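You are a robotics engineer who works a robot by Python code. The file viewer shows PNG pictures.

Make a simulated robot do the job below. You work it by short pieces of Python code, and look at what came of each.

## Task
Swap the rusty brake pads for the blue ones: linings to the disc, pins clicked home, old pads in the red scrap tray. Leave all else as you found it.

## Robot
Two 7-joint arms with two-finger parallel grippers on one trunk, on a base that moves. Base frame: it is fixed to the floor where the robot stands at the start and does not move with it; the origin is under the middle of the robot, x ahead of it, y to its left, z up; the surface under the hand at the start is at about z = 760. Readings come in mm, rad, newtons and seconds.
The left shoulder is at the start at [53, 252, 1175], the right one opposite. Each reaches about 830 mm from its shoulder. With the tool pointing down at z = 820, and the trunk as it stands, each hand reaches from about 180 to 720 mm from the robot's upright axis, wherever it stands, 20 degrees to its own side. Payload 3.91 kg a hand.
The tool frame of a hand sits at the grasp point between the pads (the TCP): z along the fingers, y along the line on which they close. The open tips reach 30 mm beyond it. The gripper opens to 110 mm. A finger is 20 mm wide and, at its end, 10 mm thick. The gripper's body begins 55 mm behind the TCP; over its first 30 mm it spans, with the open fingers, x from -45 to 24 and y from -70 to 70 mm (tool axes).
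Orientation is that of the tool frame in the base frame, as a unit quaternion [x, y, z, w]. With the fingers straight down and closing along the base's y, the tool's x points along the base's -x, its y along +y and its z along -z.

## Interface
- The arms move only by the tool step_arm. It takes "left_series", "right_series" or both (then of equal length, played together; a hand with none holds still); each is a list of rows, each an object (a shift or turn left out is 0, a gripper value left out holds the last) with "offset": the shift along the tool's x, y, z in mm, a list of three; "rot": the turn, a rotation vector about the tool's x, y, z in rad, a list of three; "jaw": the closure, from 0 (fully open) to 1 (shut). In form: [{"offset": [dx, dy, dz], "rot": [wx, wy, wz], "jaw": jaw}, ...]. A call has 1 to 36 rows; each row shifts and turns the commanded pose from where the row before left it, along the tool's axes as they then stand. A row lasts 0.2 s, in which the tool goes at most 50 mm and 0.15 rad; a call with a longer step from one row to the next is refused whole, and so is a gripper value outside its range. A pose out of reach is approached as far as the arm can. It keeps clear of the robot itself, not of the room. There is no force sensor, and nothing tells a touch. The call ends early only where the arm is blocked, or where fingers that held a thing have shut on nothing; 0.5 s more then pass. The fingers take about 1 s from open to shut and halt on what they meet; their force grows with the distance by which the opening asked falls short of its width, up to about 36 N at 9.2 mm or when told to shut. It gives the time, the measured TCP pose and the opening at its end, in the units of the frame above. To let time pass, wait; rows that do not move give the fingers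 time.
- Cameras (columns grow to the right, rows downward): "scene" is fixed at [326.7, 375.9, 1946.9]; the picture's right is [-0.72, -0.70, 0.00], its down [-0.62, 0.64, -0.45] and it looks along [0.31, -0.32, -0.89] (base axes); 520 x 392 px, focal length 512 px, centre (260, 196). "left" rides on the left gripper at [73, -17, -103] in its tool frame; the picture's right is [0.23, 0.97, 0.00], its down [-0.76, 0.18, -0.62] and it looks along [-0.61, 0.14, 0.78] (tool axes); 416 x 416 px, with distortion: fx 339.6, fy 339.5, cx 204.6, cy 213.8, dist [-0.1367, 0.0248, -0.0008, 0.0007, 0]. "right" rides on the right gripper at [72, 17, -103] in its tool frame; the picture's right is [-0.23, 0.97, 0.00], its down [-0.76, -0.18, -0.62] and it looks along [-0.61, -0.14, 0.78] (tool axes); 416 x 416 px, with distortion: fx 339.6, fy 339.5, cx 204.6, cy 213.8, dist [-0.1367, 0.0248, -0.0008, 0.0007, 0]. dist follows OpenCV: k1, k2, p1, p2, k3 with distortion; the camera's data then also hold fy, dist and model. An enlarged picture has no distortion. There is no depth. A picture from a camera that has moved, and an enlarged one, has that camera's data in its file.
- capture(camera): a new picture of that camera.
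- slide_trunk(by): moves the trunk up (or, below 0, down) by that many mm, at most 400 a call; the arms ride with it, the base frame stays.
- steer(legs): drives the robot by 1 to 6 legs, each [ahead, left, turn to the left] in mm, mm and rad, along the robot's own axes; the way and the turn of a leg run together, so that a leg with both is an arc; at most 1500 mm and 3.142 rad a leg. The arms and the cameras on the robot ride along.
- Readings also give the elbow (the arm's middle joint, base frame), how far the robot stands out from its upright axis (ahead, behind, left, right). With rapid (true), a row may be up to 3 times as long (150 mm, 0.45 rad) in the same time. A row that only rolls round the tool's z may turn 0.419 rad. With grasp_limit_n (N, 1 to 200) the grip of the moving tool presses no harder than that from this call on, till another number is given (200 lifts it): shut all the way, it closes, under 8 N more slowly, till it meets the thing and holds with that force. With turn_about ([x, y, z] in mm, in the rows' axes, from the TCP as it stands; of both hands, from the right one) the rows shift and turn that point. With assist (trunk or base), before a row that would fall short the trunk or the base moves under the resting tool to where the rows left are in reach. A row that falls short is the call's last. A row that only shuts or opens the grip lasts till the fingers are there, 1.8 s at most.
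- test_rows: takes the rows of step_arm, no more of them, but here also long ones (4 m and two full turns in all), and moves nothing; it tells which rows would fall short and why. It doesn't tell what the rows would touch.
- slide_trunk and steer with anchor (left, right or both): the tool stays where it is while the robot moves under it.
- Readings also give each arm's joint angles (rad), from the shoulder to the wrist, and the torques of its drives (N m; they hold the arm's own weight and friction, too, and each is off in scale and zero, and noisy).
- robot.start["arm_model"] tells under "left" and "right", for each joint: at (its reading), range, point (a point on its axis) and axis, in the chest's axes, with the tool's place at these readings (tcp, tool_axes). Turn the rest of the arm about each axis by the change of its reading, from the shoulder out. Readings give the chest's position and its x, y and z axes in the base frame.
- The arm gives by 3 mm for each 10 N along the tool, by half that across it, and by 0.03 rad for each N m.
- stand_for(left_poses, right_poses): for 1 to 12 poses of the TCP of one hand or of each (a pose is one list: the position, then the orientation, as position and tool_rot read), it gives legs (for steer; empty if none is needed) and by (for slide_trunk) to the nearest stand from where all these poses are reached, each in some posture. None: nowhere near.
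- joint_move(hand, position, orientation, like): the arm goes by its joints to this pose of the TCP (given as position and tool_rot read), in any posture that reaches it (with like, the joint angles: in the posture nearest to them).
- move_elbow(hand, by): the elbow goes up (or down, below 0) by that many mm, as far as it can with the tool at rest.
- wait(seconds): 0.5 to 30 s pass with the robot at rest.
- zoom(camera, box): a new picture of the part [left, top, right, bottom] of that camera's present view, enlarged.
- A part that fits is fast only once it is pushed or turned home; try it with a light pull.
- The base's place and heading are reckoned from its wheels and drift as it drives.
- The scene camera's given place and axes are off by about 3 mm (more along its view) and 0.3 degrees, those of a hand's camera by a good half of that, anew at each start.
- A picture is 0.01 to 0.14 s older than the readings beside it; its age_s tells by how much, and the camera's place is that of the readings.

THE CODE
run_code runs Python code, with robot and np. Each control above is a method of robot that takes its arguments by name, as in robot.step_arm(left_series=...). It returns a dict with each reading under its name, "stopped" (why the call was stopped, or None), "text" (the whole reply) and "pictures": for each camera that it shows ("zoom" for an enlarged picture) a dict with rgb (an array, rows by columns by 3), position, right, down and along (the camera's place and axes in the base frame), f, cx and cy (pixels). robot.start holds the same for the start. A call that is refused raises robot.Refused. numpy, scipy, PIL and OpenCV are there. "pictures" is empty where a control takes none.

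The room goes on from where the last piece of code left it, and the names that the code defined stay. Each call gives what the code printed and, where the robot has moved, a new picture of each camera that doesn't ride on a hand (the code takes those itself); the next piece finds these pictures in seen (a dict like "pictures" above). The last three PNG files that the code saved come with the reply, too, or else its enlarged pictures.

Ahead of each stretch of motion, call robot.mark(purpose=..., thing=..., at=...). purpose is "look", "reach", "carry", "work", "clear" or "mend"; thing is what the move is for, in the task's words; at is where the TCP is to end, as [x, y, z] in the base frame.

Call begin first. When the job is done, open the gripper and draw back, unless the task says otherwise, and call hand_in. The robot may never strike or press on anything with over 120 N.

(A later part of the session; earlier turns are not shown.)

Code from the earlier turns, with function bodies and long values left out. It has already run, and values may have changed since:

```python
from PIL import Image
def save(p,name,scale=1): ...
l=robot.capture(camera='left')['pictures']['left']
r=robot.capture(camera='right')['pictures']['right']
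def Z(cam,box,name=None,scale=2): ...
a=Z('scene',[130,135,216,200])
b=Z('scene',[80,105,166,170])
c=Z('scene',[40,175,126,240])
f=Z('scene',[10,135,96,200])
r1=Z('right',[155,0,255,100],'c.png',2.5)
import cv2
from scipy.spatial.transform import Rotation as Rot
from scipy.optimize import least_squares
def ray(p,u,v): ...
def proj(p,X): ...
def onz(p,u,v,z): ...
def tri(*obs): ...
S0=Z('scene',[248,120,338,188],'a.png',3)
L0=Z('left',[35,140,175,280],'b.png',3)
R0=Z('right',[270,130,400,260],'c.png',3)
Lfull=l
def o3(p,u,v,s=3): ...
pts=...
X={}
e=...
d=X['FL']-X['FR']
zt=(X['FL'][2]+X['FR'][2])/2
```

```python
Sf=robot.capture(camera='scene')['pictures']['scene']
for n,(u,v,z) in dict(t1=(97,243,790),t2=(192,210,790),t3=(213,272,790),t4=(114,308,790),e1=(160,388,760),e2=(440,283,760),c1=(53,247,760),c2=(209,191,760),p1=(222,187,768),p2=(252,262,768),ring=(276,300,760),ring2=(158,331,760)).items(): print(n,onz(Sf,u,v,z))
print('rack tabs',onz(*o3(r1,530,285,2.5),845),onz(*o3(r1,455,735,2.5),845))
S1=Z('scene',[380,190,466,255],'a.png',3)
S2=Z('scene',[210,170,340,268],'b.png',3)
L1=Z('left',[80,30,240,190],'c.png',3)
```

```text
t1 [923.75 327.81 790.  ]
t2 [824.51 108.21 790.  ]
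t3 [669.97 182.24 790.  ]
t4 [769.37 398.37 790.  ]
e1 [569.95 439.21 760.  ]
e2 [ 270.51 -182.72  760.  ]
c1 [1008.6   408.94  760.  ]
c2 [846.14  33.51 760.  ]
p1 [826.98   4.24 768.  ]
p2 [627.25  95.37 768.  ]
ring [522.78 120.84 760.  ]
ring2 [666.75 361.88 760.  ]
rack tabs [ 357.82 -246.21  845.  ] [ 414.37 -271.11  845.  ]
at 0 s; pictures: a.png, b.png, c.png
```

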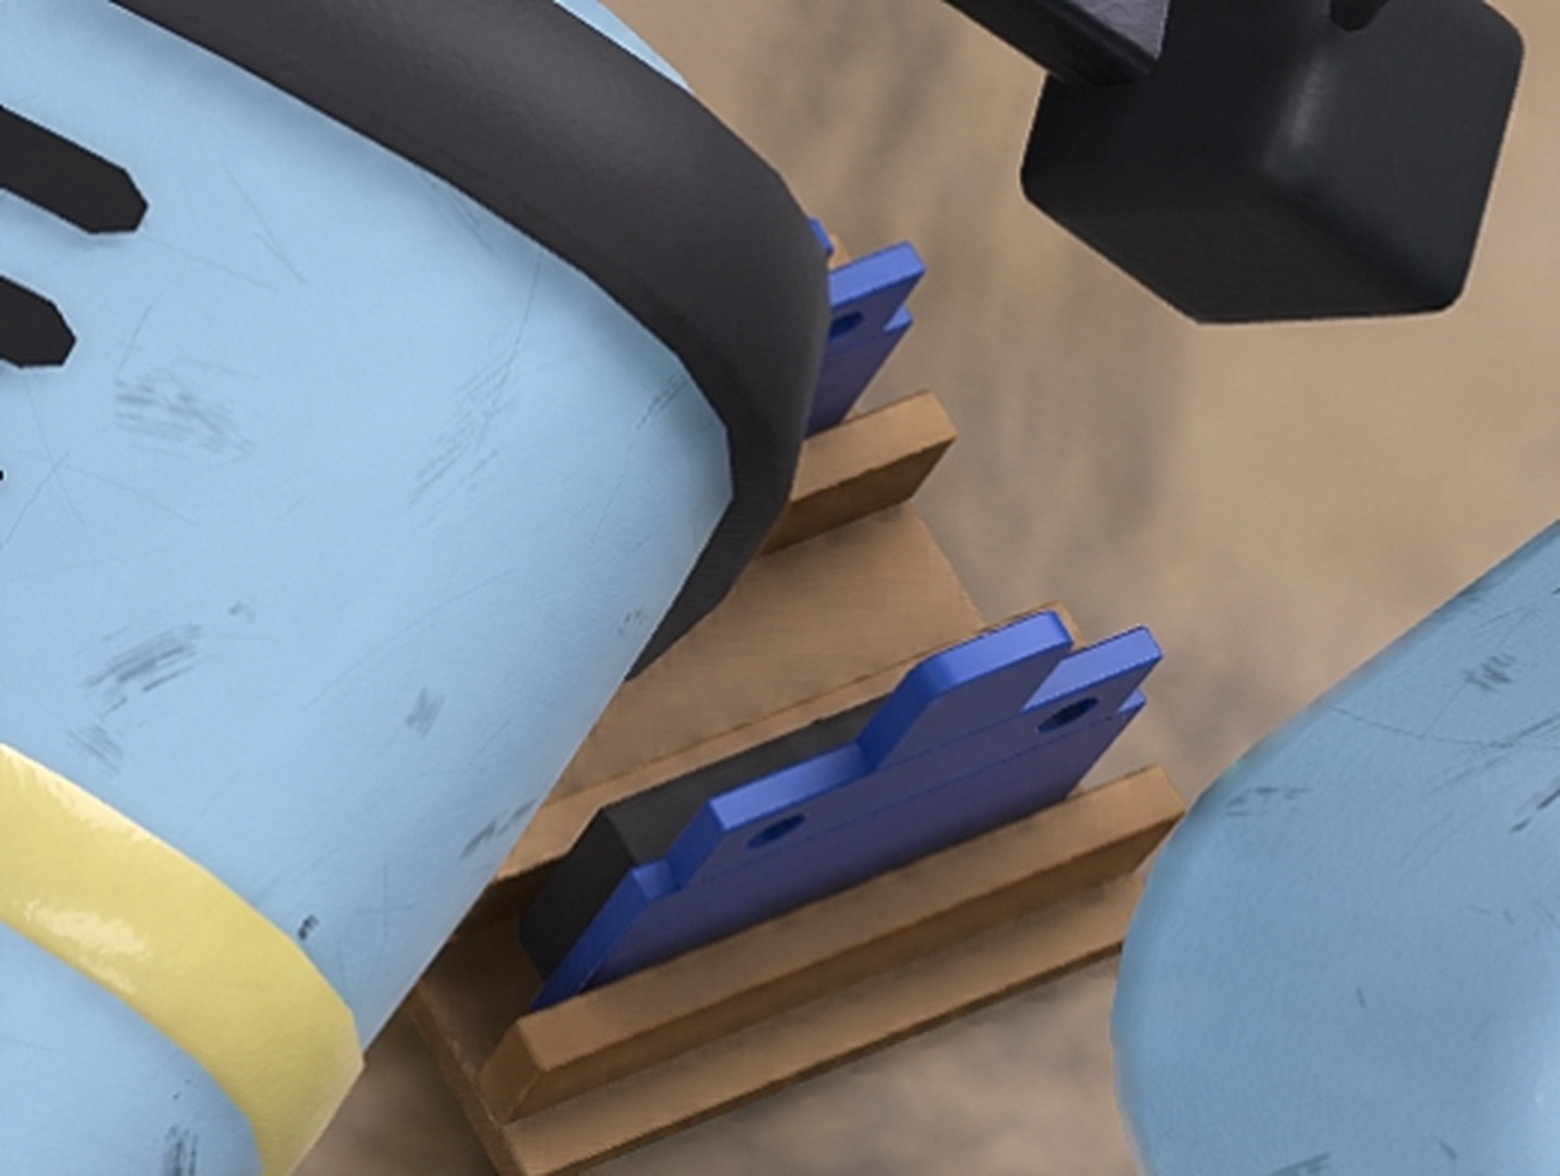

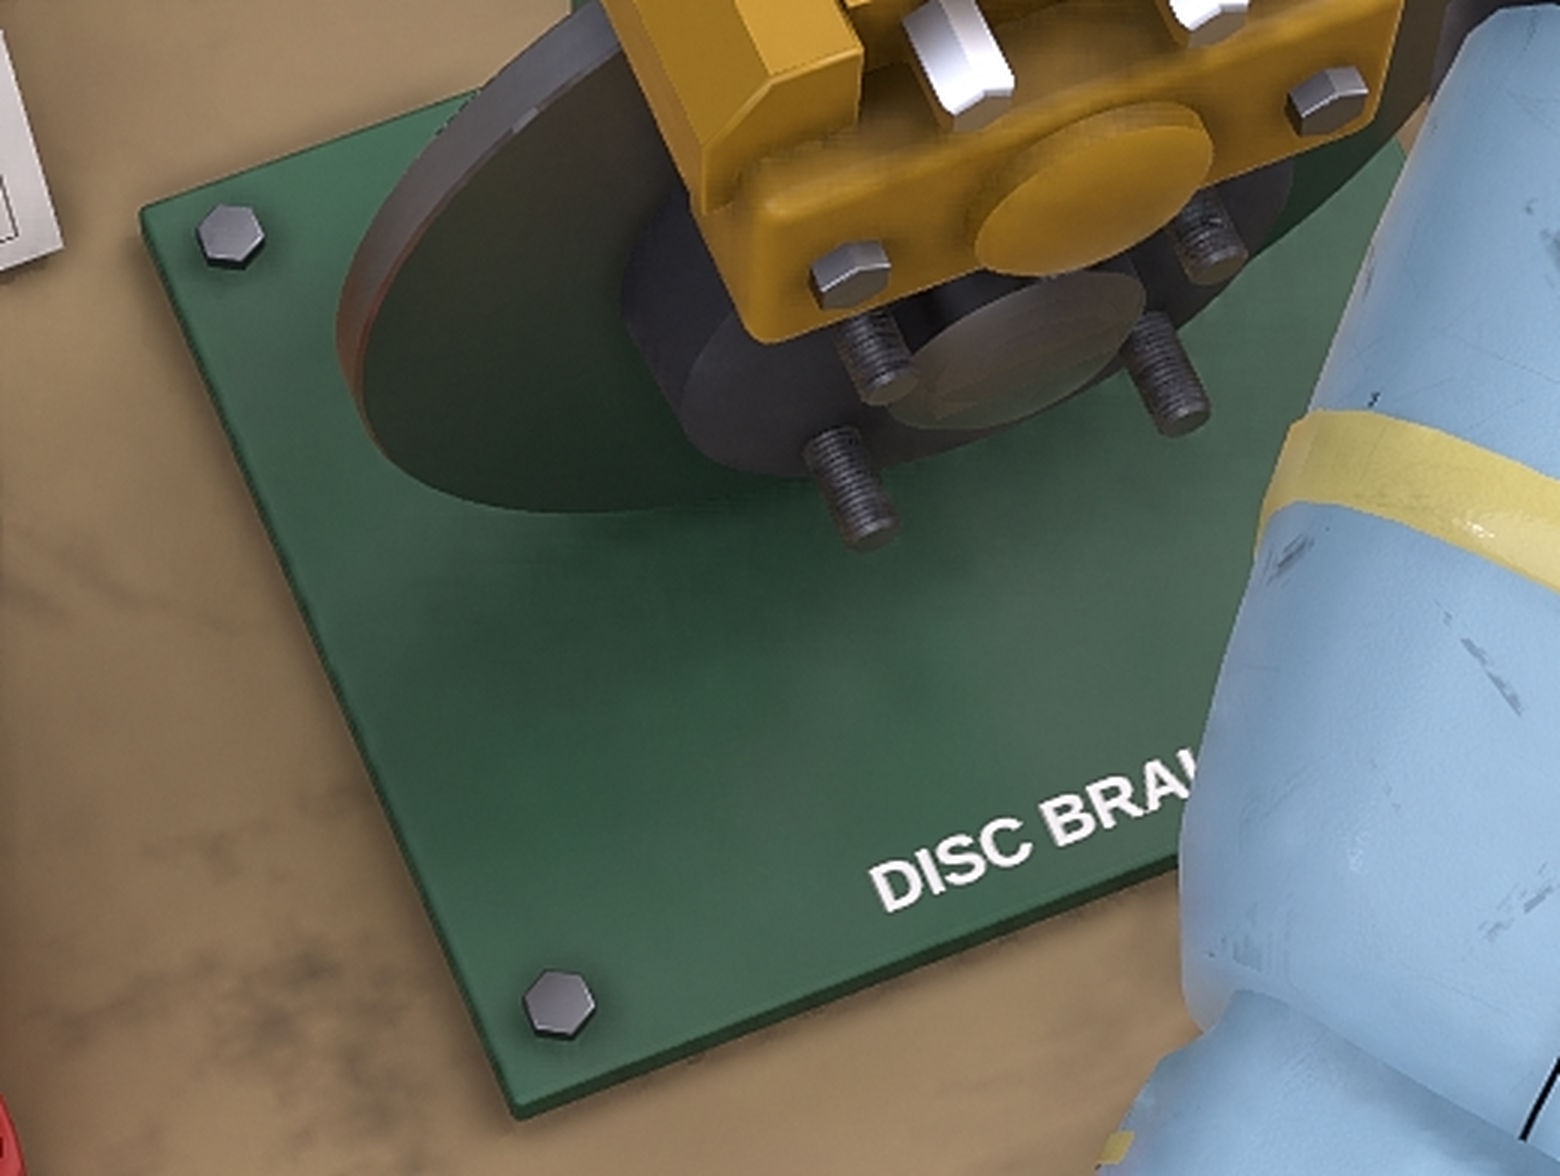

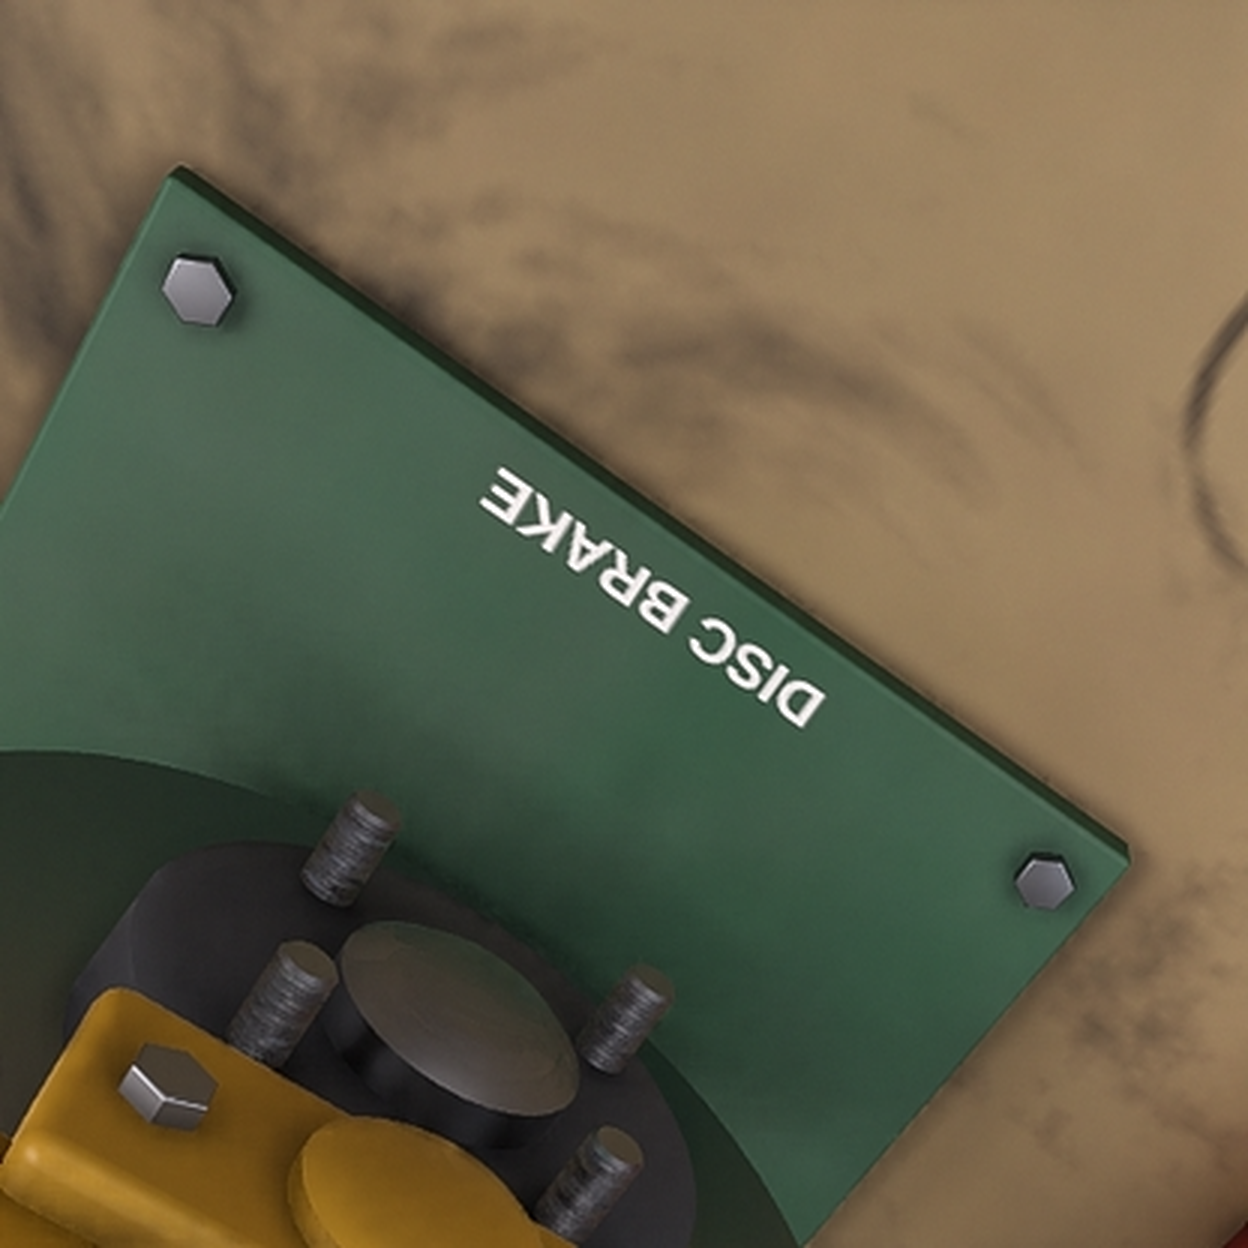

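```python
AM=robot.start['arm_model']
def fk_chest(side,q,full=False):
    m=AM[side];R=np.eye(3);t=np.zeros(3);P=[];A=[]
    for i in range(7):
        ax=np.array(m['axis'][i]);ax=ax/np.linalg.norm(ax);pt=np.array(m['point'][i])
        P.append(R@pt+t);A.append(R@ax)
        Ri=cv2.Rodrigues(ax*(q[i]-m['at'][i]))[0]
        t=R@(pt-Ri@pt)+t;R=R@Ri
    p=R@np.array(m['tcp'])+t;Rt=R@np.array(m['tool_axes']).T
    return (p,Rt,np.array(P),np.array(A)) if full else (p,Rt)
def chest(s): return np.array(s['chest position']),np.array(s['chest axes']).T
def fk(side,q,ch):
    p,R=fk_chest(side,q);return ch[0]+ch[1]@p,ch[1]@R
st=robot.start
for s in('left','right'):
    print(fk(s,st[s+'_joint angles'],chest(st)))
    P=np.array(AM[s]['point']);print(np.linalg.norm(P[3]-P[1]),np.linalg.norm(P[5]-P[3]),np.linalg.norm(P[5]-AM[s]['tcp']))
yaw=np.radians(-23.5)
av=np.array([np.cos(yaw),np.sin(yaw),0]);bv=np.array([-np.sin(yaw),np.cos(yaw),0]);zv=np.array([0,0,1.])
def Rzy(z,y):
    z=np.array(z,float);z/=np.linalg.norm(z);y=np.array(y,float);y=y-z*(y@z);y/=np.linalg.norm(y);return np.stack([np.cross(y,z),y,z],1)
def pose(p,R): return [float(x) for x in p]+[float(x) for x in Rot.from_matrix(R).as_quat()]
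def tz(deg): return np.sin(np.radians(deg))*av-np.cos(np.radians(deg))*zv
far=np.array([690,-78,1068.]);
for s in('left','right'):
  for sg in (1,-1):
    print(s,sg,robot.stand_for(**{s+'_poses':[pose(far,Rzy(-zv,sg*av)),pose(far+[0,0,80],Rzy(-zv,sg*av))]})['text'])
save(Z('scene',[330,250,520,392]),'a.png',2.5)
```

```text
(array([ 432.38,    1.81, 1232.02]), array([[-1., -0.,  0.],
       [-0.,  1., -0.],
       [-0., -0., -1.]]))
334.1867890865825 308.64181505427933 190.05593913371925
(array([ 353.53, -247.63, 1254.32]), array([[-1.,  0., -0.],
       [ 0.,  1., -0.],
       [ 0., -0., -1.]]))
334.19073895007926 308.63612879894663 189.92485356055954
left 1 legs: [[225.0, -75.0, 0.0]]
by: 0.0
left -1 legs: [[225.0, -75.0, 0.0]]
by: 0.0
right 1 legs: [[150.0, 150.0, 0.0]]
by: 0.0
right -1 legs: [[150.0, 150.0, 0.0]]
by: 0.0
at 0 s; pictures: scene, a.png
```

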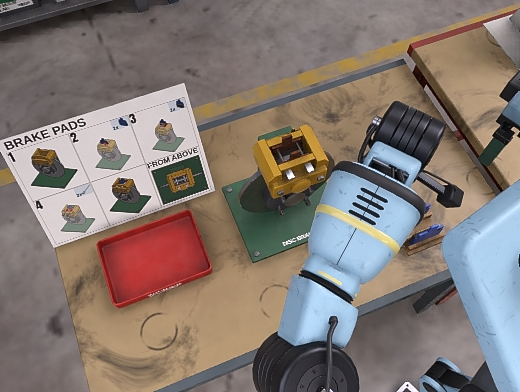

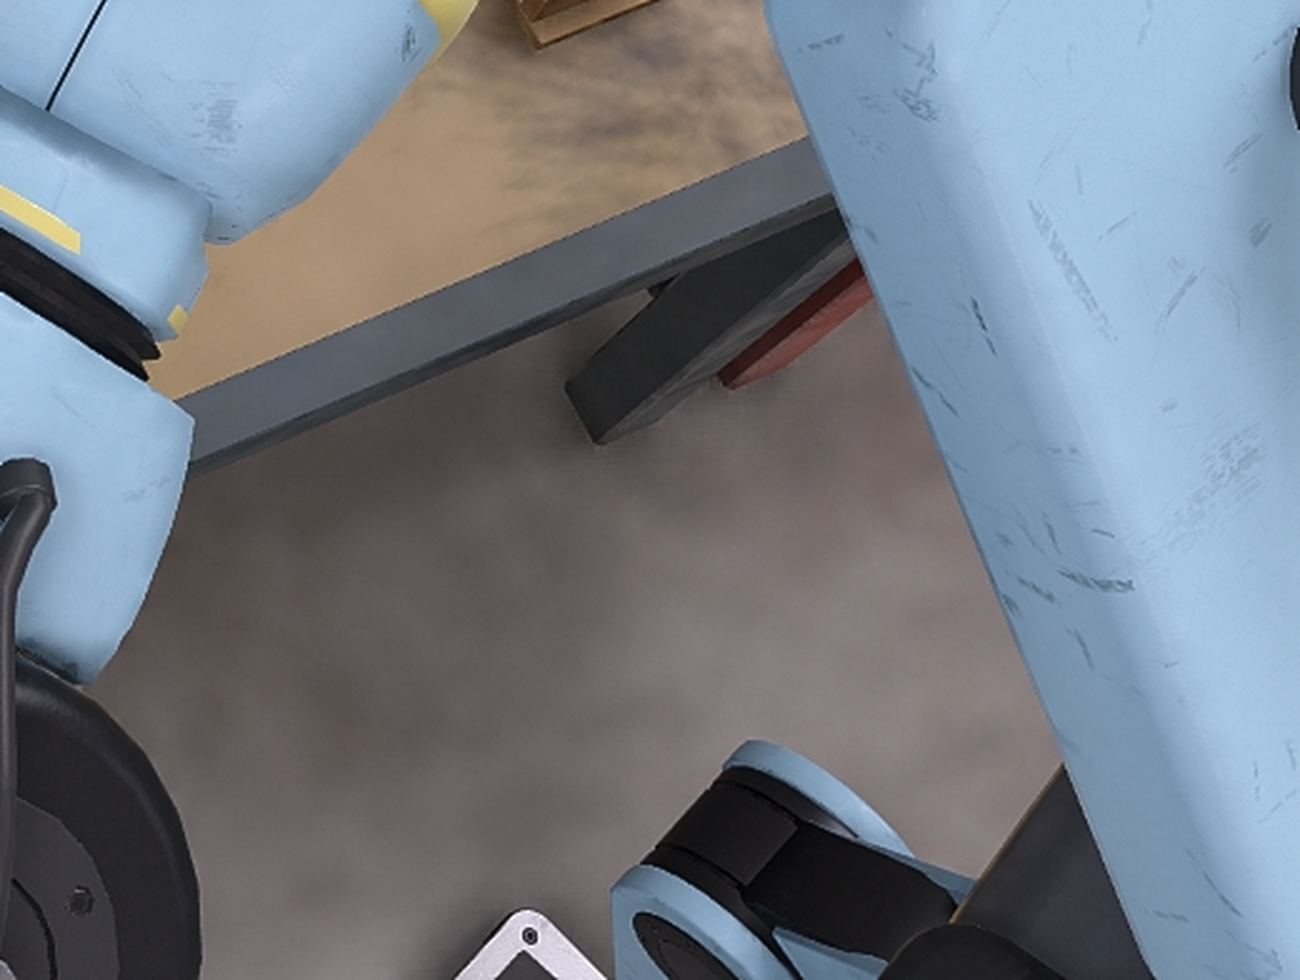

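```python
zz=Z('scene',[330,250,520,392])
def ab(P): P=np.array(P); return np.array([P@av,P@bv,P[2]])
for n,(u,v,z) in dict(leg=(600,443,0),leg2=(566,390,0),redleg=(728,388,0),corner200=(525,910,200),corner300=(525,910,300),knee400=(680,810,400),knee550=(680,810,550),trunk=(1010,850,760),edge1=(195,462,760),edge2=(830,195,760)).items():
    P=onz(*o3(zz,u,v,2.5),z);print(n,P,ab(P))
FL1=Z('left',[286,150,416,280]);FL2=Z('left',[0,100,130,230]);FR1=Z('right',[0,150,130,280]);FR2=Z('right',[286,100,416,230])
Image.fromarray(np.hstack([FL2['rgb'],FL1['rgb']])).resize((1664,832),Image.LANCZOS).save('a.png')
Image.fromarray(np.hstack([FR1['rgb'],FR2['rgb']])).resize((1664,832),Image.LANCZOS).save('b.png')
```

```text
leg [ 225.75 -382.02    0.  ] [ 359.36 -260.32    0.  ]
leg2 [ 257.32 -392.93    0.  ] [ 392.66 -257.74    0.  ]
redleg [ 192.85 -457.37    0.  ] [ 359.23 -342.54    0.  ]
corner200 [128.88 -99.82 200.  ] [157.99 -40.15 200.  ]
corner300 [140.2  -72.59 300.  ] [157.52 -10.66 300.  ]
knee400 [ 128.84 -123.42  400.  ] [167.37 -61.81 400.  ]
knee550 [148.03 -75.   550.  ] [165.66  -9.75 550.  ]
trunk [ 91.19 -71.52 760.  ] [112.15 -29.22 760.  ]
edge1 [359.64  14.99 760.  ] [323.83 157.16 760.  ]
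edge2 [ 259.7  -213.48  760.  ] [323.28 -92.22 760.  ]
at 0 s; pictures: a.png, b.png
```

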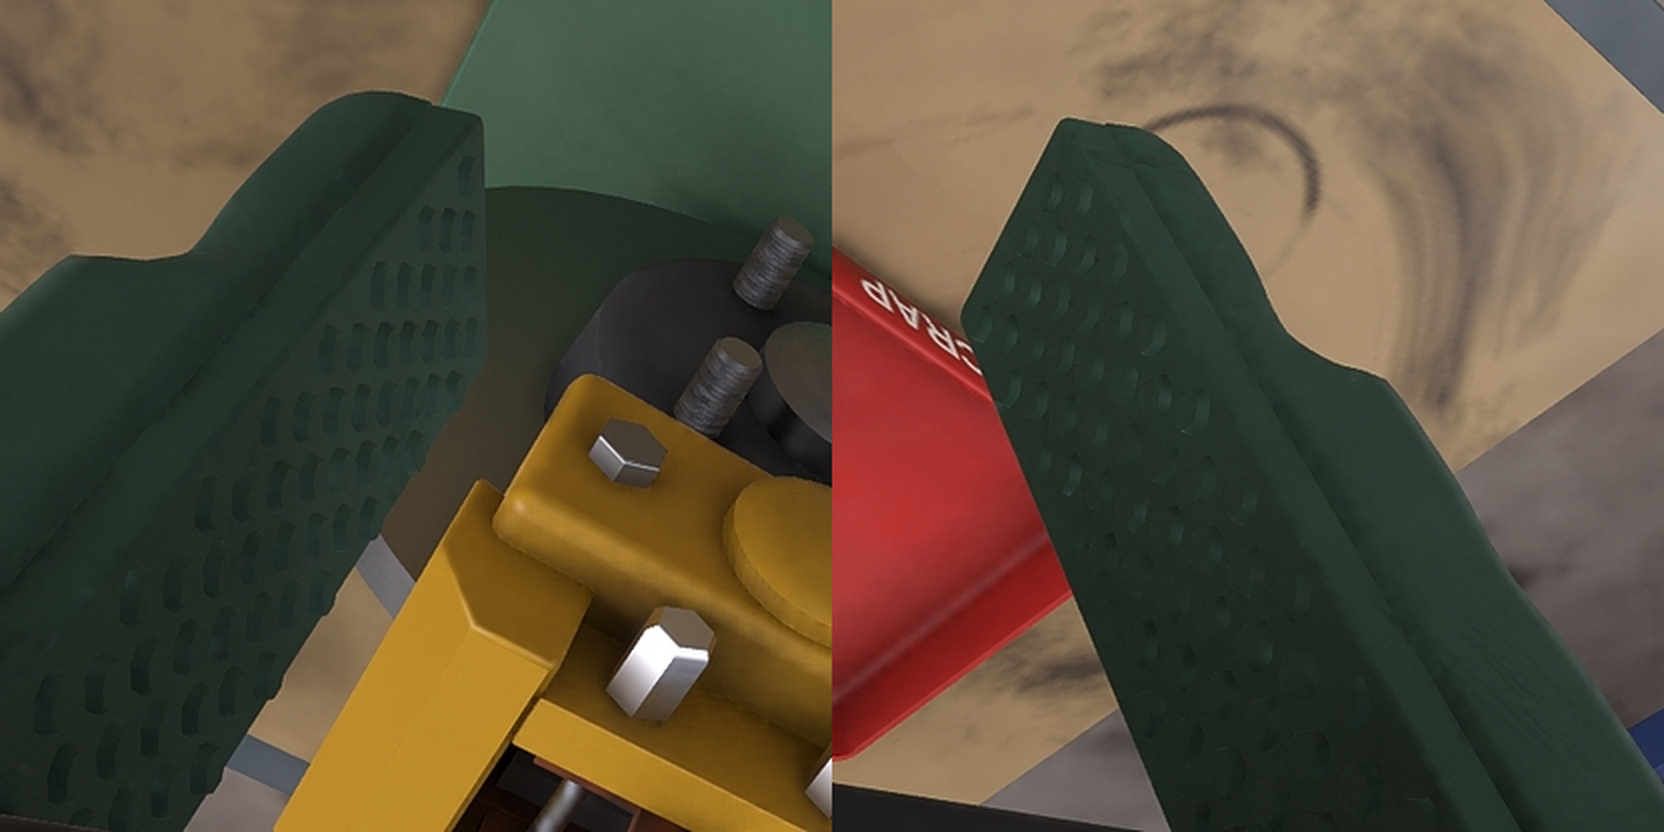

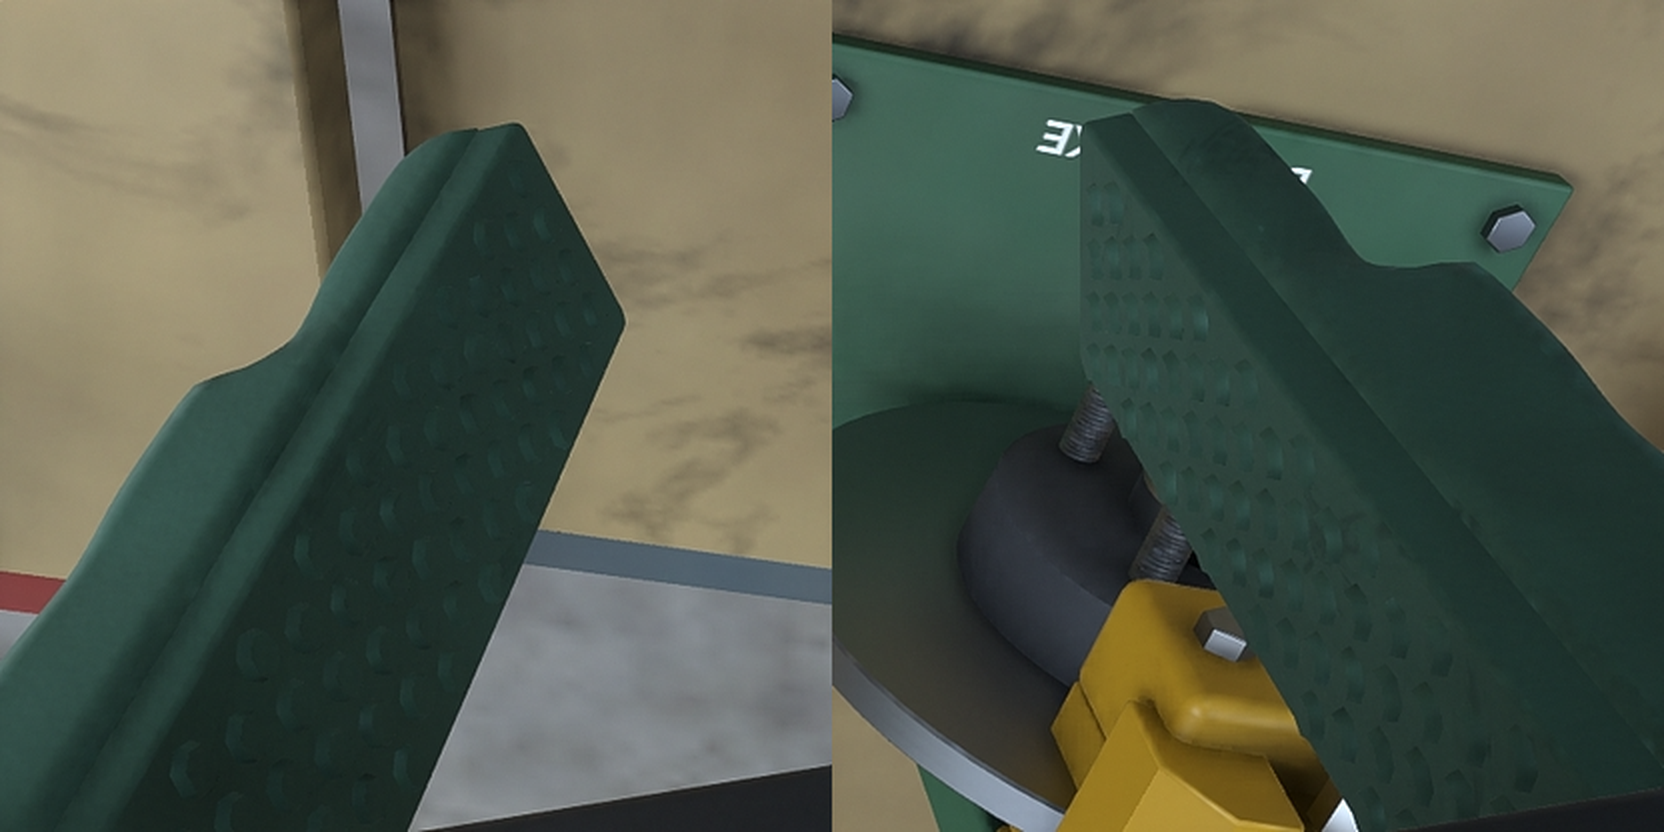

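```python
def TP(s,side): return np.array(s[side+'_position'],float),Rot.from_quat(s[side+'_tool_rot']).as_matrix()
def onplane(p,u,v,P0,n):
    o,d=ray(p,u,v);return o+d*((P0-o)@n)/(d@n)
print(st['left_tool_rot'],st['left_position'],Lfull['right'].tolist(),Lfull['down'].tolist(),Lfull['along'].tolist())
for side,p,y,uvs in (('left',FL2,-55,[(483,117),(488,362),(165,830),(0,685)]),('left',FL1,55,[(1064-832,115),(960-832,320),(1168-832,830),(1450-832,800)]),('right',FR1,-55,[(522,122),(627,323),(408,830),(140,800)]),('right',FR2,55,[(1082-832,124),(1080-832,365),(1360-832,828),(1620-832,770)])):
    T,R=TP(st,side)
    for u,v in uvs:
        print(side,y,R.T@(onplane(*o3(p,u,v,2),T+R[:,1]*y,R[:,1])-T))
def ik(side,p,R,ch,q0,w=0.02):
    rg=np.array(AM[side]['range']);q0=np.clip(q0,rg[:,0]+.03,rg[:,1]-.03)
    def f(q):
        pp,RR=fk(side,q,ch);return np.r_[(pp-p)/100,cv2.Rodrigues(RR@R.T)[0].ravel()*3,w*(q-q0)]
    r=least_squares(f,q0,bounds=(rg[:,0]+.02,rg[:,1]-.02));return r.x,np.linalg.norm(r.fun[:6])*100
def W(a,b,z): return a*av+b*bv+z*zv
def ch_at(a0,b0,h):
    Rz=Rot.from_euler('z',h).as_matrix();c=chest(st);return W(a0,b0,0)+Rz@(c[0]-[4.5,.9,0]),Rz@c[1]
def Rt(tilt=0,roll=0): return Rzy(tz(tilt),bv)@Rot.from_euler('z',roll,degrees=True).as_matrix()
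def follow(side,ch,q,seq):
    p0,R0_=fk(side,q,ch)
    for n,p,R in seq:
        rv=Rot.from_matrix(R@R0_.T).as_rotvec();worst=0
        for t in np.linspace(0,1,9)[1:]:
            q,e=ik(side,p0+(p-p0)*t,Rot.from_rotvec(rv*t).as_matrix()@R0_,ch,q);worst=max(worst,e)
        P=fk_chest(side,q,True)[2]
        print(n,q,round(worst,1),'elbow',ab(ch[0]+ch[1]@P[3]));p0,R0_=p,R
    return q
ch=ch_at(120,90,yaw)
for sg in (1,-1):
  print('roll',sg)
  follow('left',ch,np.array(st['left_joint angles']),[('park',W(540,480,1150),Rt(0,90*sg)),('over',W(664,203,1160),Rt(0,90*sg)),('grip',W(664,203,1070),Rt(0,90*sg)),('mid',W(630,520,1150),Rt(0,90*sg)),('tray',W(630,550,850),Rt(40,90*sg)),('mid',W(470,300,1100),Rt(0,90*sg)),('rack',W(426,-83,860),Rt(0,90*sg)),('rack2',W(488,-83,860),Rt(0,90*sg)),('up',W(520,0,1100),Rt(0,0)),('over',W(664,203,1160),Rt(0,-90*sg))])
follow('right',ch,np.array(st['right_joint angles']),[('pre',W(540,225,1100),Rt(12)),('pin',W(593,225,1045),Rt(12)),('out',W(490,225,1045),Rt(12)),('table',W(400,120,790),Rt(12)),('park',W(450,-280,1100),Rt(12))])
```

```text
[-0.001, 1.0, -0.001, 0.0] [433.2, 1.0, 1232.4] [-0.2291, 0.9733, -0.0002] [0.7611, 0.1793, 0.6234] [0.6068, 0.1427, -0.7819]
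left -55 [ 14.13 -55.    21.53]
left -55 [ -4.41 -55.    21.75]
left -55 [ -2.42 -55.   -30.4 ]
left -55 [ 15.3  -55.   -40.94]
left 55 [10.31 55.   30.5 ]
left 55 [-9.45 55.   30.02]
left 55 [ -9.51  55.   -23.66]
left 55 [ 10.63  55.   -37.85]
right -55 [ 10.16 -55.    25.23]
right -55 [ -8.83 -55.    24.87]
right -55 [ -8.8  -55.   -27.25]
right -55 [  9.6  -55.   -40.12]
right 55 [ 9.02 55.   28.15]
right 55 [-10.79  55.    28.73]
right 55 [-10.43  55.   -25.03]
right 55 [ 12.04  55.   -46.07]
roll 1
park [ 2.22  1.21 -1.36  1.86  1.8  -1.96 -0.86] 0.0 elbow [ 308.31  641.66 1216.03]
over [ 2.25  0.37 -1.47  1.31  1.78 -1.83 -0.59] 0.0 elbow [ 476.31  432.97 1265.85]
grip [ 2.11  0.42 -1.52  1.44  1.68 -1.7  -0.54] 0.0 elbow [ 481.84  448.49 1218.17]
mid [ 2.29  1.03 -1.53  1.43  1.69 -1.9  -1.15] 0.0 elbow [ 354.37  611.72 1236.06]
tray [ 1.65  1.37 -1.76  1.84  0.73 -0.58 -0.6 ] 0.0 elbow [ 257.69  661.22 1138.06]
mid [ 2.23  0.93 -1.44  2.27  1.91 -1.72 -0.2 ] 0.0 elbow [ 382.65  590.53 1233.72]
rack [ 1.79 -0.3  -1.8   1.49  1.41 -1.38  0.25] 0.0 elbow [ 472.19  215.73 1112.17]
rack2 [ 1.76 -0.28 -1.75  1.31  1.41 -1.41  0.05] 0.0 elbow [ 472.41  220.34 1104.51]
up [ 2.07 -0.04 -1.33  1.53  1.66 -1.81  1.6 ] 0.0 elbow [ 497.56  298.11 1213.3 ]
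over [ 2.17  0.36 -1.34  1.31  1.69 -1.91  2.57] 0.0 elbow [ 482.76  429.66 1245.01]
roll -1
park [ 2.59  1.2  -1.81  1.86  1.88 -1.83  2.24] 0.0 elbow [ 292.01  641.47 1252.34]
over [ 2.47  0.35 -1.84  1.31  2.04 -1.62  2.48] 0.0 elbow [ 455.01  428.37 1321.87]
grip [ 2.34  0.39 -1.87  1.44  1.93 -1.47  2.55] 0.0 elbow [ 468.91  441.3  1280.42]
mid [ 2.56  1.01 -1.94  1.43  1.85 -1.75  1.96] 0.0 elbow [ 341.08  608.12 1276.53]
tray [ 1.95  1.34 -2.11  1.84  0.68 -0.53  2.65] 0.0 elbow [ 268.29  659.59 1156.48]
mid [ 2.51  0.93 -1.76  2.27  1.97 -1.56  2.88] 0.0 elbow [ 363.48  589.57 1282.81]
rack [ 2.23 -0.38 -2.2   1.45  2.16 -0.87  2.98] 61.2 elbow [ 462.57  194.68 1235.09]
rack2 [ 2.11 -0.38 -2.14  1.25  2.   -1.02  2.98] 57.3 elbow [ 467.41  193.74 1198.92]
up [ 2.41 -0.02 -1.7   1.53  2.02 -1.46  1.5 ] 0.0 elbow [ 470.53  303.89 1311.74]
over [ 2.32  0.37 -1.58  1.31  1.86 -1.76 -0.6 ] 0.0 elbow [ 470.59  433.72 1282.5 ]
pre [-0.88  2.55  1.57  2.16 -1.52  1.22 -1.57] 207.5 elbow [ 448.33 -324.85 1258.25]
pin [-1.06  2.55  1.57  2.09 -1.7   1.21 -1.64] 212.4 elbow [ 458.99 -324.85 1206.65]
out [-1.01  2.55  1.57  2.27 -1.65  1.23 -1.46] 210.6 elbow [ 457.12 -324.85 1220.23]
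table [-1.13  2.55  0.98  2.39 -2.23  0.99 -1.18] 194.0 elbow [ 458.4  -329.15 1168.26]
park [-0.27  1.62  1.09  2.39 -1.39  1.69 -2.27] 111.3 elbow [ 205.9  -494.05 1198.53]
at 0 s; pictures: none, as the robot has not moved
```

```python
robot.mark(purpose='reach',thing='brake caliper pins',at=[514,-169,1232])
s=robot.steer(legs=[[114.4,24.9,-0.41]])
print(s['text'])
lc=robot.capture(camera='left');rc=robot.capture(camera='right')
print(lc.keys())
Image.fromarray(np.hstack([lc['pictures']['left']['rgb'],rc['pictures']['right']['rgb']])).resize((1664,832),Image.LANCZOS).save('c.png')
```

```text
clock: 2.0
left_position: [515.2, -167.9, 1232.3]
left_tool_rot: [0.203, 0.979, 0.0, 0.0]
left_opening: 109.9
left_joint angles: [2.501, 0.19, -1.504, 1.457, 2.08, -1.78, 1.342]
left_joint torques: [17.45, 2.27, 7.69, -4.96, -0.18, -0.02, -0.12]
left_elbow: [538.9, 130.8, 1346.1]
right_position: [343.9, -365.7, 1254.7]
right_tool_rot: [0.203, 0.979, 0.0, 0.001]
right_opening: 110.0
right_joint angles: [0.243, 2.461, 0.668, 1.969, -0.625, 1.517, -2.381]
right_joint torques: [10.67, 5.98, 3.44, -8.02, 0.08, 0.11, 0.05]
right_elbow: [48.5, -455.0, 1438.0]
trunk travel left (down, up): [-434.0, 80.0]
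robot x, y, heading: [113.5, 2.1, -0.406]
stands out: [478.0, 280.0, 348.0, 526.0]
chest position: [149.8, -12.7, 1182.6]
chest axes: [[0.8458, -0.3651, -0.3889], [0.3963, 0.9181, 0.0], [0.3571, -0.1542, 0.9213]]
dict_keys(['stopped', 'text', 'taken', 'pictures'])
at 2 s; pictures: scene, c.png
```

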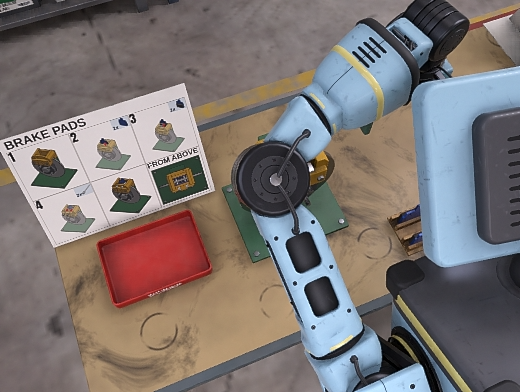

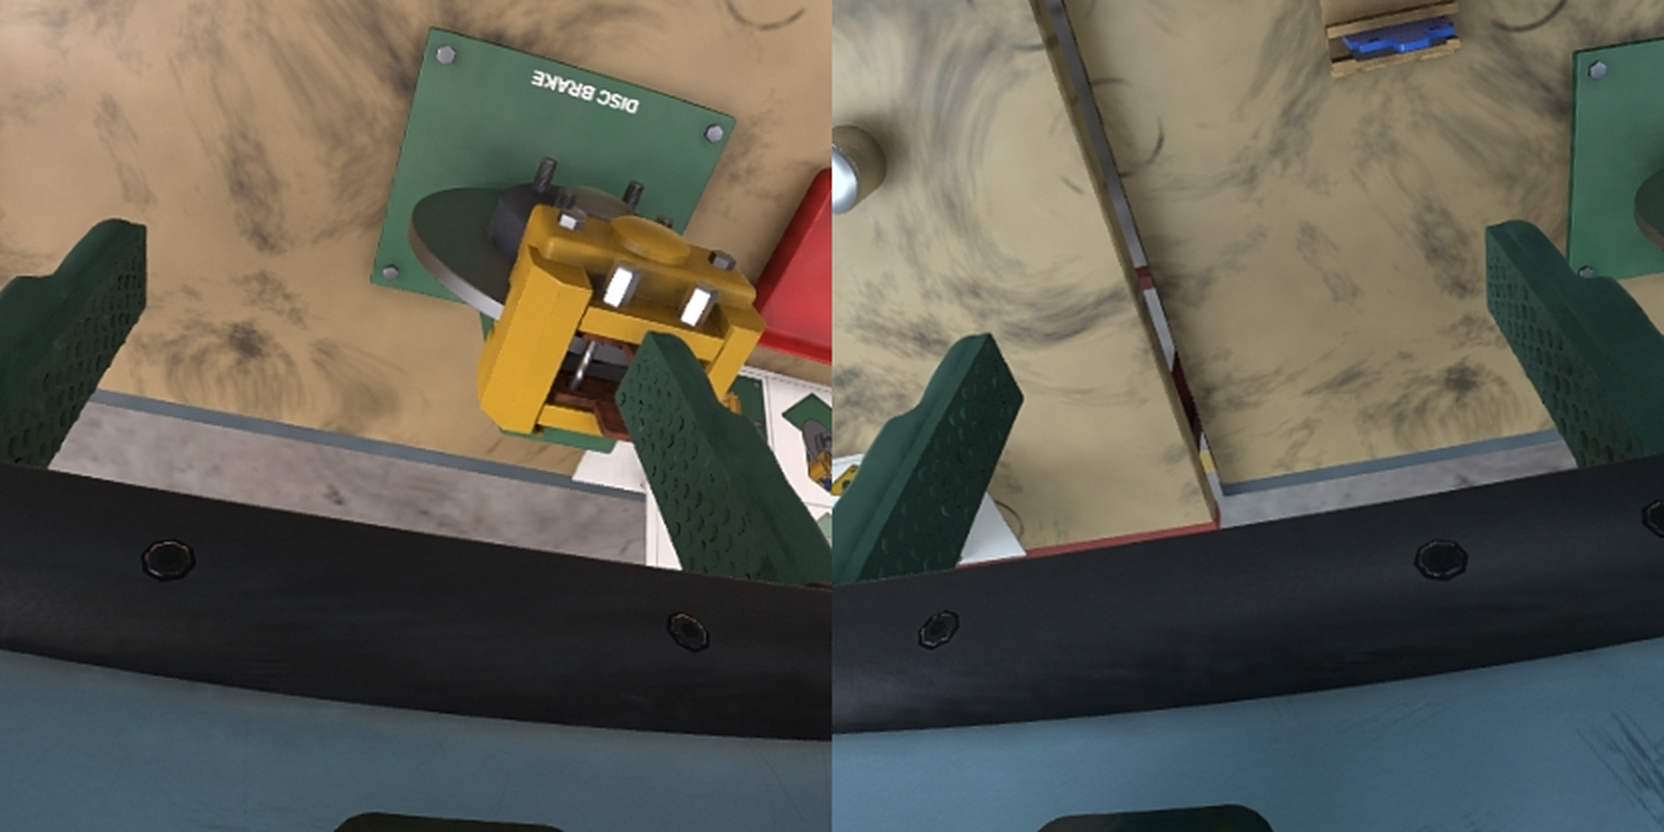

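```python
def mosaic(cam,box,k=3):
    # enlarged tiles joined to one undistorted picture
    Wd,Hd=(520,392) if cam=='scene' else (416,416)
    tw,th=Wd/k,Hd/k
    nx=max(1,int(np.ceil((box[2]-box[0]-tw)/(tw*.88)))+1);ny=max(1,int(np.ceil((box[3]-box[1]-th)/(th*.88)))+1)
    T=[]
    for y in np.linspace(box[1],max(box[1],box[3]-th),ny):
        for x in np.linspace(box[0],max(box[0],box[2]-tw),nx):
            x=min(max(x,0),Wd-tw-.01);y=min(max(y,0),Hd-th-.01)
            T.append(Z(cam,[x,y,x+tw,y+th]))
    f=(512 if cam=='scene' else 340)*k
    x0=min(-t['cx']/t['f'] for t in T);x1=max((t['rgb'].shape[1]-t['cx'])/t['f'] for t in T)
    y0=min(-t['cy']/t['f'] for t in T);y1=max((t['rgb'].shape[0]-t['cy'])/t['f'] for t in T)
    w,h=int((x1-x0)*f),int((y1-y0)*f);acc=np.zeros((h,w,3),np.float32);ws=np.zeros((h,w),np.float32)
    for t in T:
        sc=f/t['f'];M=np.array([[sc,0,-x0*f-sc*t['cx']],[0,sc,-y0*f-sc*t['cy']]])
        hh,ww=t['rgb'].shape[:2];wt=np.outer(np.minimum(np.arange(hh),np.arange(hh)[::-1]).clip(0,40),np.minimum(np.arange(ww),np.arange(ww)[::-1]).clip(0,40)).astype(np.float32)
        wt=cv2.warpAffine(wt,M,(w,h));acc+=cv2.warpAffine(t['rgb'].astype(np.float32),M,(w,h),flags=cv2.INTER_CUBIC,borderMode=cv2.BORDER_REPLICATE)*wt[...,None];ws+=wt
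    p={kk:T[0][kk] for kk in('position','right','down','along')}
    p.update(rgb=(acc/np.maximum(ws,1e-6)[...,None]).clip(0,255).astype(np.uint8),f=f,cx=-x0*f,cy=-y0*f,cam=cam,state={kk:v for kk,v in s.items() if kk!='pictures'})
    return p
V={}
V['L1']=mosaic('left',[170,0,416,246],4);save(V['L1'],'a.png',1.5)
V['R1']=mosaic('right',[230,0,416,160],4);save(V['R1'],'b.png',1.5)
from scipy.interpolate import CubicSpline,PchipInterpolator
from scipy.ndimage import gaussian_filter1d
def plan(p0,R0,wps,v=40,w=0.13,blend=25,ramp=2.0):
    # polyline of poses with rounded corners, eased in and out -> list of poses, one a row
    P=[np.array(p0,float)];Q=[Rot.from_matrix(R0).as_quat()];pp,RR=P[0],R0
    for p,R in wps:
        rv=Rot.from_matrix(R@RR.T).as_rotvec();n=max(1,int(round(max(np.linalg.norm(p-pp)/v,np.linalg.norm(rv)/w)*v*2)))
        for t in np.arange(1,n+1)/n:
            P.append(pp+(p-pp)*t);q=(Rot.from_rotvec(rv*t)*Rot.from_matrix(RR)).as_quat();Q.append(q if q@Q[-1]>0 else -q)
        pp,RR=np.array(p,float),R
    A=np.hstack([P,Q]);N=len(A)-1
    if len(wps)>1 and blend>0:
        m=min(N,int(blend*4));B=np.vstack([2*A[0]-A[m:0:-1],A,2*A[-1]-A[::-1][1:m+1]]);A=gaussian_filter1d(B,blend,axis=0,mode='nearest',truncate=min(3,m/blend))[m:m+N+1]
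    L=N/(2*v);n=max(1,int(np.ceil(L+ramp)));t=(np.arange(n)+.5);sp=np.minimum(1,np.minimum(t,n-t)/max(ramp,1e-6));u=np.cumsum(sp)/sp.sum()*N
    out=[]
    for x in u:
        a=np.array([np.interp(x,np.arange(N+1),A[:,i]) for i in range(7)]);out.append((a[:3],Rot.from_quat(a[3:]).as_matrix()))
    return out
def rows_of(p0,R0,poses,jaw=None):
    rows=[]
    for p,R in poses:
        rows.append({'offset':(R0.T@(p-p0)).tolist(),'rot':Rot.from_matrix(R0.T@R).as_rotvec().tolist()});p0,R0=p,R
    if jaw is not None:
        for fr,op in (jaw if isinstance(jaw,list) else [(0,jaw)]): rows[min(len(rows)-1,int(fr*len(rows)))]['jaw']=float(1-op/110)
    return rows
CMD={}
def brief(side):
    p,R=TP(s,side);e=Rot.from_matrix(R@CMD[side][1].T).as_rotvec() if side in CMD else np.zeros(3)
    print(side,'t',s['clock'],'abz',ab(p),'cmd',ab(CMD[side][0]) if side in CMD else None,'roterr deg',np.degrees(ab(e)),'open',s[side+'_opening'],'q',s[side+'_joint angles'],'elbow',ab(s[side+'_elbow']),'chest',s['chest position'],'stopped',s['stopped'])
def go(side,wps,jaw=None,test=False,fromcmd=True,extra={},pre=[],post=[],**kw):
    global s
    p0,R0=CMD[side] if (fromcmd and side in CMD) else TP(s,side)
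    ps=plan(p0,R0,wps,**kw);rows=pre+rows_of(p0,R0,ps,jaw)+post
    if test:
        print(len(rows),robot.test_rows(**{side+'_series':rows})['text']);return ps
    s=robot.step_arm(**{side+'_series':rows},**extra);CMD[side]=ps[-1];brief(side)
    if s['stopped']: print(s['text'])
def mark(pu,th,at): robot.mark(purpose=pu,thing=th,at=[float(round(x,1)) for x in at])
ch=chest(s);print(ab(ch[0]),ab(s['left_position']),ab(s['right_position']))
_=go('left',[(W(560,520,1180),Rt(0,90))],jaw=24,test=True)
qR0=np.array([2.2,.4,-1.6,1.4,1.7,-1.5,-1.3])
for q0 in (qR0,np.array([2.2,.4,-1.6,1.4,-1.44,1.5,1.8]),np.array([2.2,.4,-1.6,1.4,-1.44,1.5,-2.])):
  q,e=ik('right',W(540,200,1120),Rt(12),ch,q0,w=.002);print(q,e)
  follow('right',ch,q,[('pin',W(593,225,1045),Rt(12)),('out',W(490,225,1045),Rt(12)),('table',W(420,120,790),Rt(12)),('park',W(500,-330,1100),Rt(12))])
```

```text
[ 142.44   48.09 1182.6 ] [ 539.42   51.46 1232.3 ] [ 461.2  -198.24 1254.7 ]
15 every row is in reach
[ 2.42 -0.21 -1.67  1.32  1.84 -1.49  1.51] 8.505328656026436e-05
pin [ 2.26 -0.33 -1.78  1.05  1.75 -1.41  1.36] 0.0 elbow [ 455.33  -66.47 1255.4 ]
out [ 2.32 -0.29 -1.71  1.44  1.73 -1.41  1.71] 0.0 elbow [ 454.35  -79.95 1277.73]
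table [ 1.93 -0.18 -2.17  1.83  1.15 -1.13  2.19] 0.0 elbow [ 482.95 -117.88 1143.57]
park [ 2.89  1.38 -2.18  2.21  1.72 -1.57  0.79] 0.0 elbow [ 228.45 -526.18 1232.42]
[ 2.95 -0.38 -2.55  1.79  0.77  0.21  2.98] 176.76011534075755
pin [ 2.95 -0.38 -2.55  1.82  0.78  0.12  2.98] 160.8 elbow [ 351.2   -63.89 1411.72]
out [ 2.53 -0.34 -1.9   1.44  1.98 -1.2   1.65] 158.3 elbow [ 424.95  -66.74 1328.11]
table [ 2.17 -0.38 -2.36  1.83  1.31 -0.82  2.32] 0.0 elbow [ 460.52  -59.69 1213.58]
park [ 2.95  1.38 -2.25  2.21  1.73 -1.55  0.78] 0.0 elbow [ 227.06 -525.66 1236.75]
[ 2.35 -0.21 -1.59  1.32 -1.39  1.56 -1.62] 2.8334322948971846e-05
pin [ 2.21 -0.32 -1.71  1.05 -1.47  1.46 -1.77] 0.0 elbow [ 459.27  -68.69 1243.83]
out [ 2.27 -0.28 -1.67  1.44 -1.47  1.46 -1.42] 0.0 elbow [ 459.47  -81.77 1264.33]
table [ 1.91 -0.17 -2.16  1.83 -2.    1.14 -0.96] 0.0 elbow [ 483.28 -120.75 1139.48]
park [ 2.89  1.38 -2.19  2.21 -1.42  1.57 -2.36] 0.0 elbow [ 228.23 -526.2  1232.52]
at 2 s; pictures: scene, a.png, b.png
```

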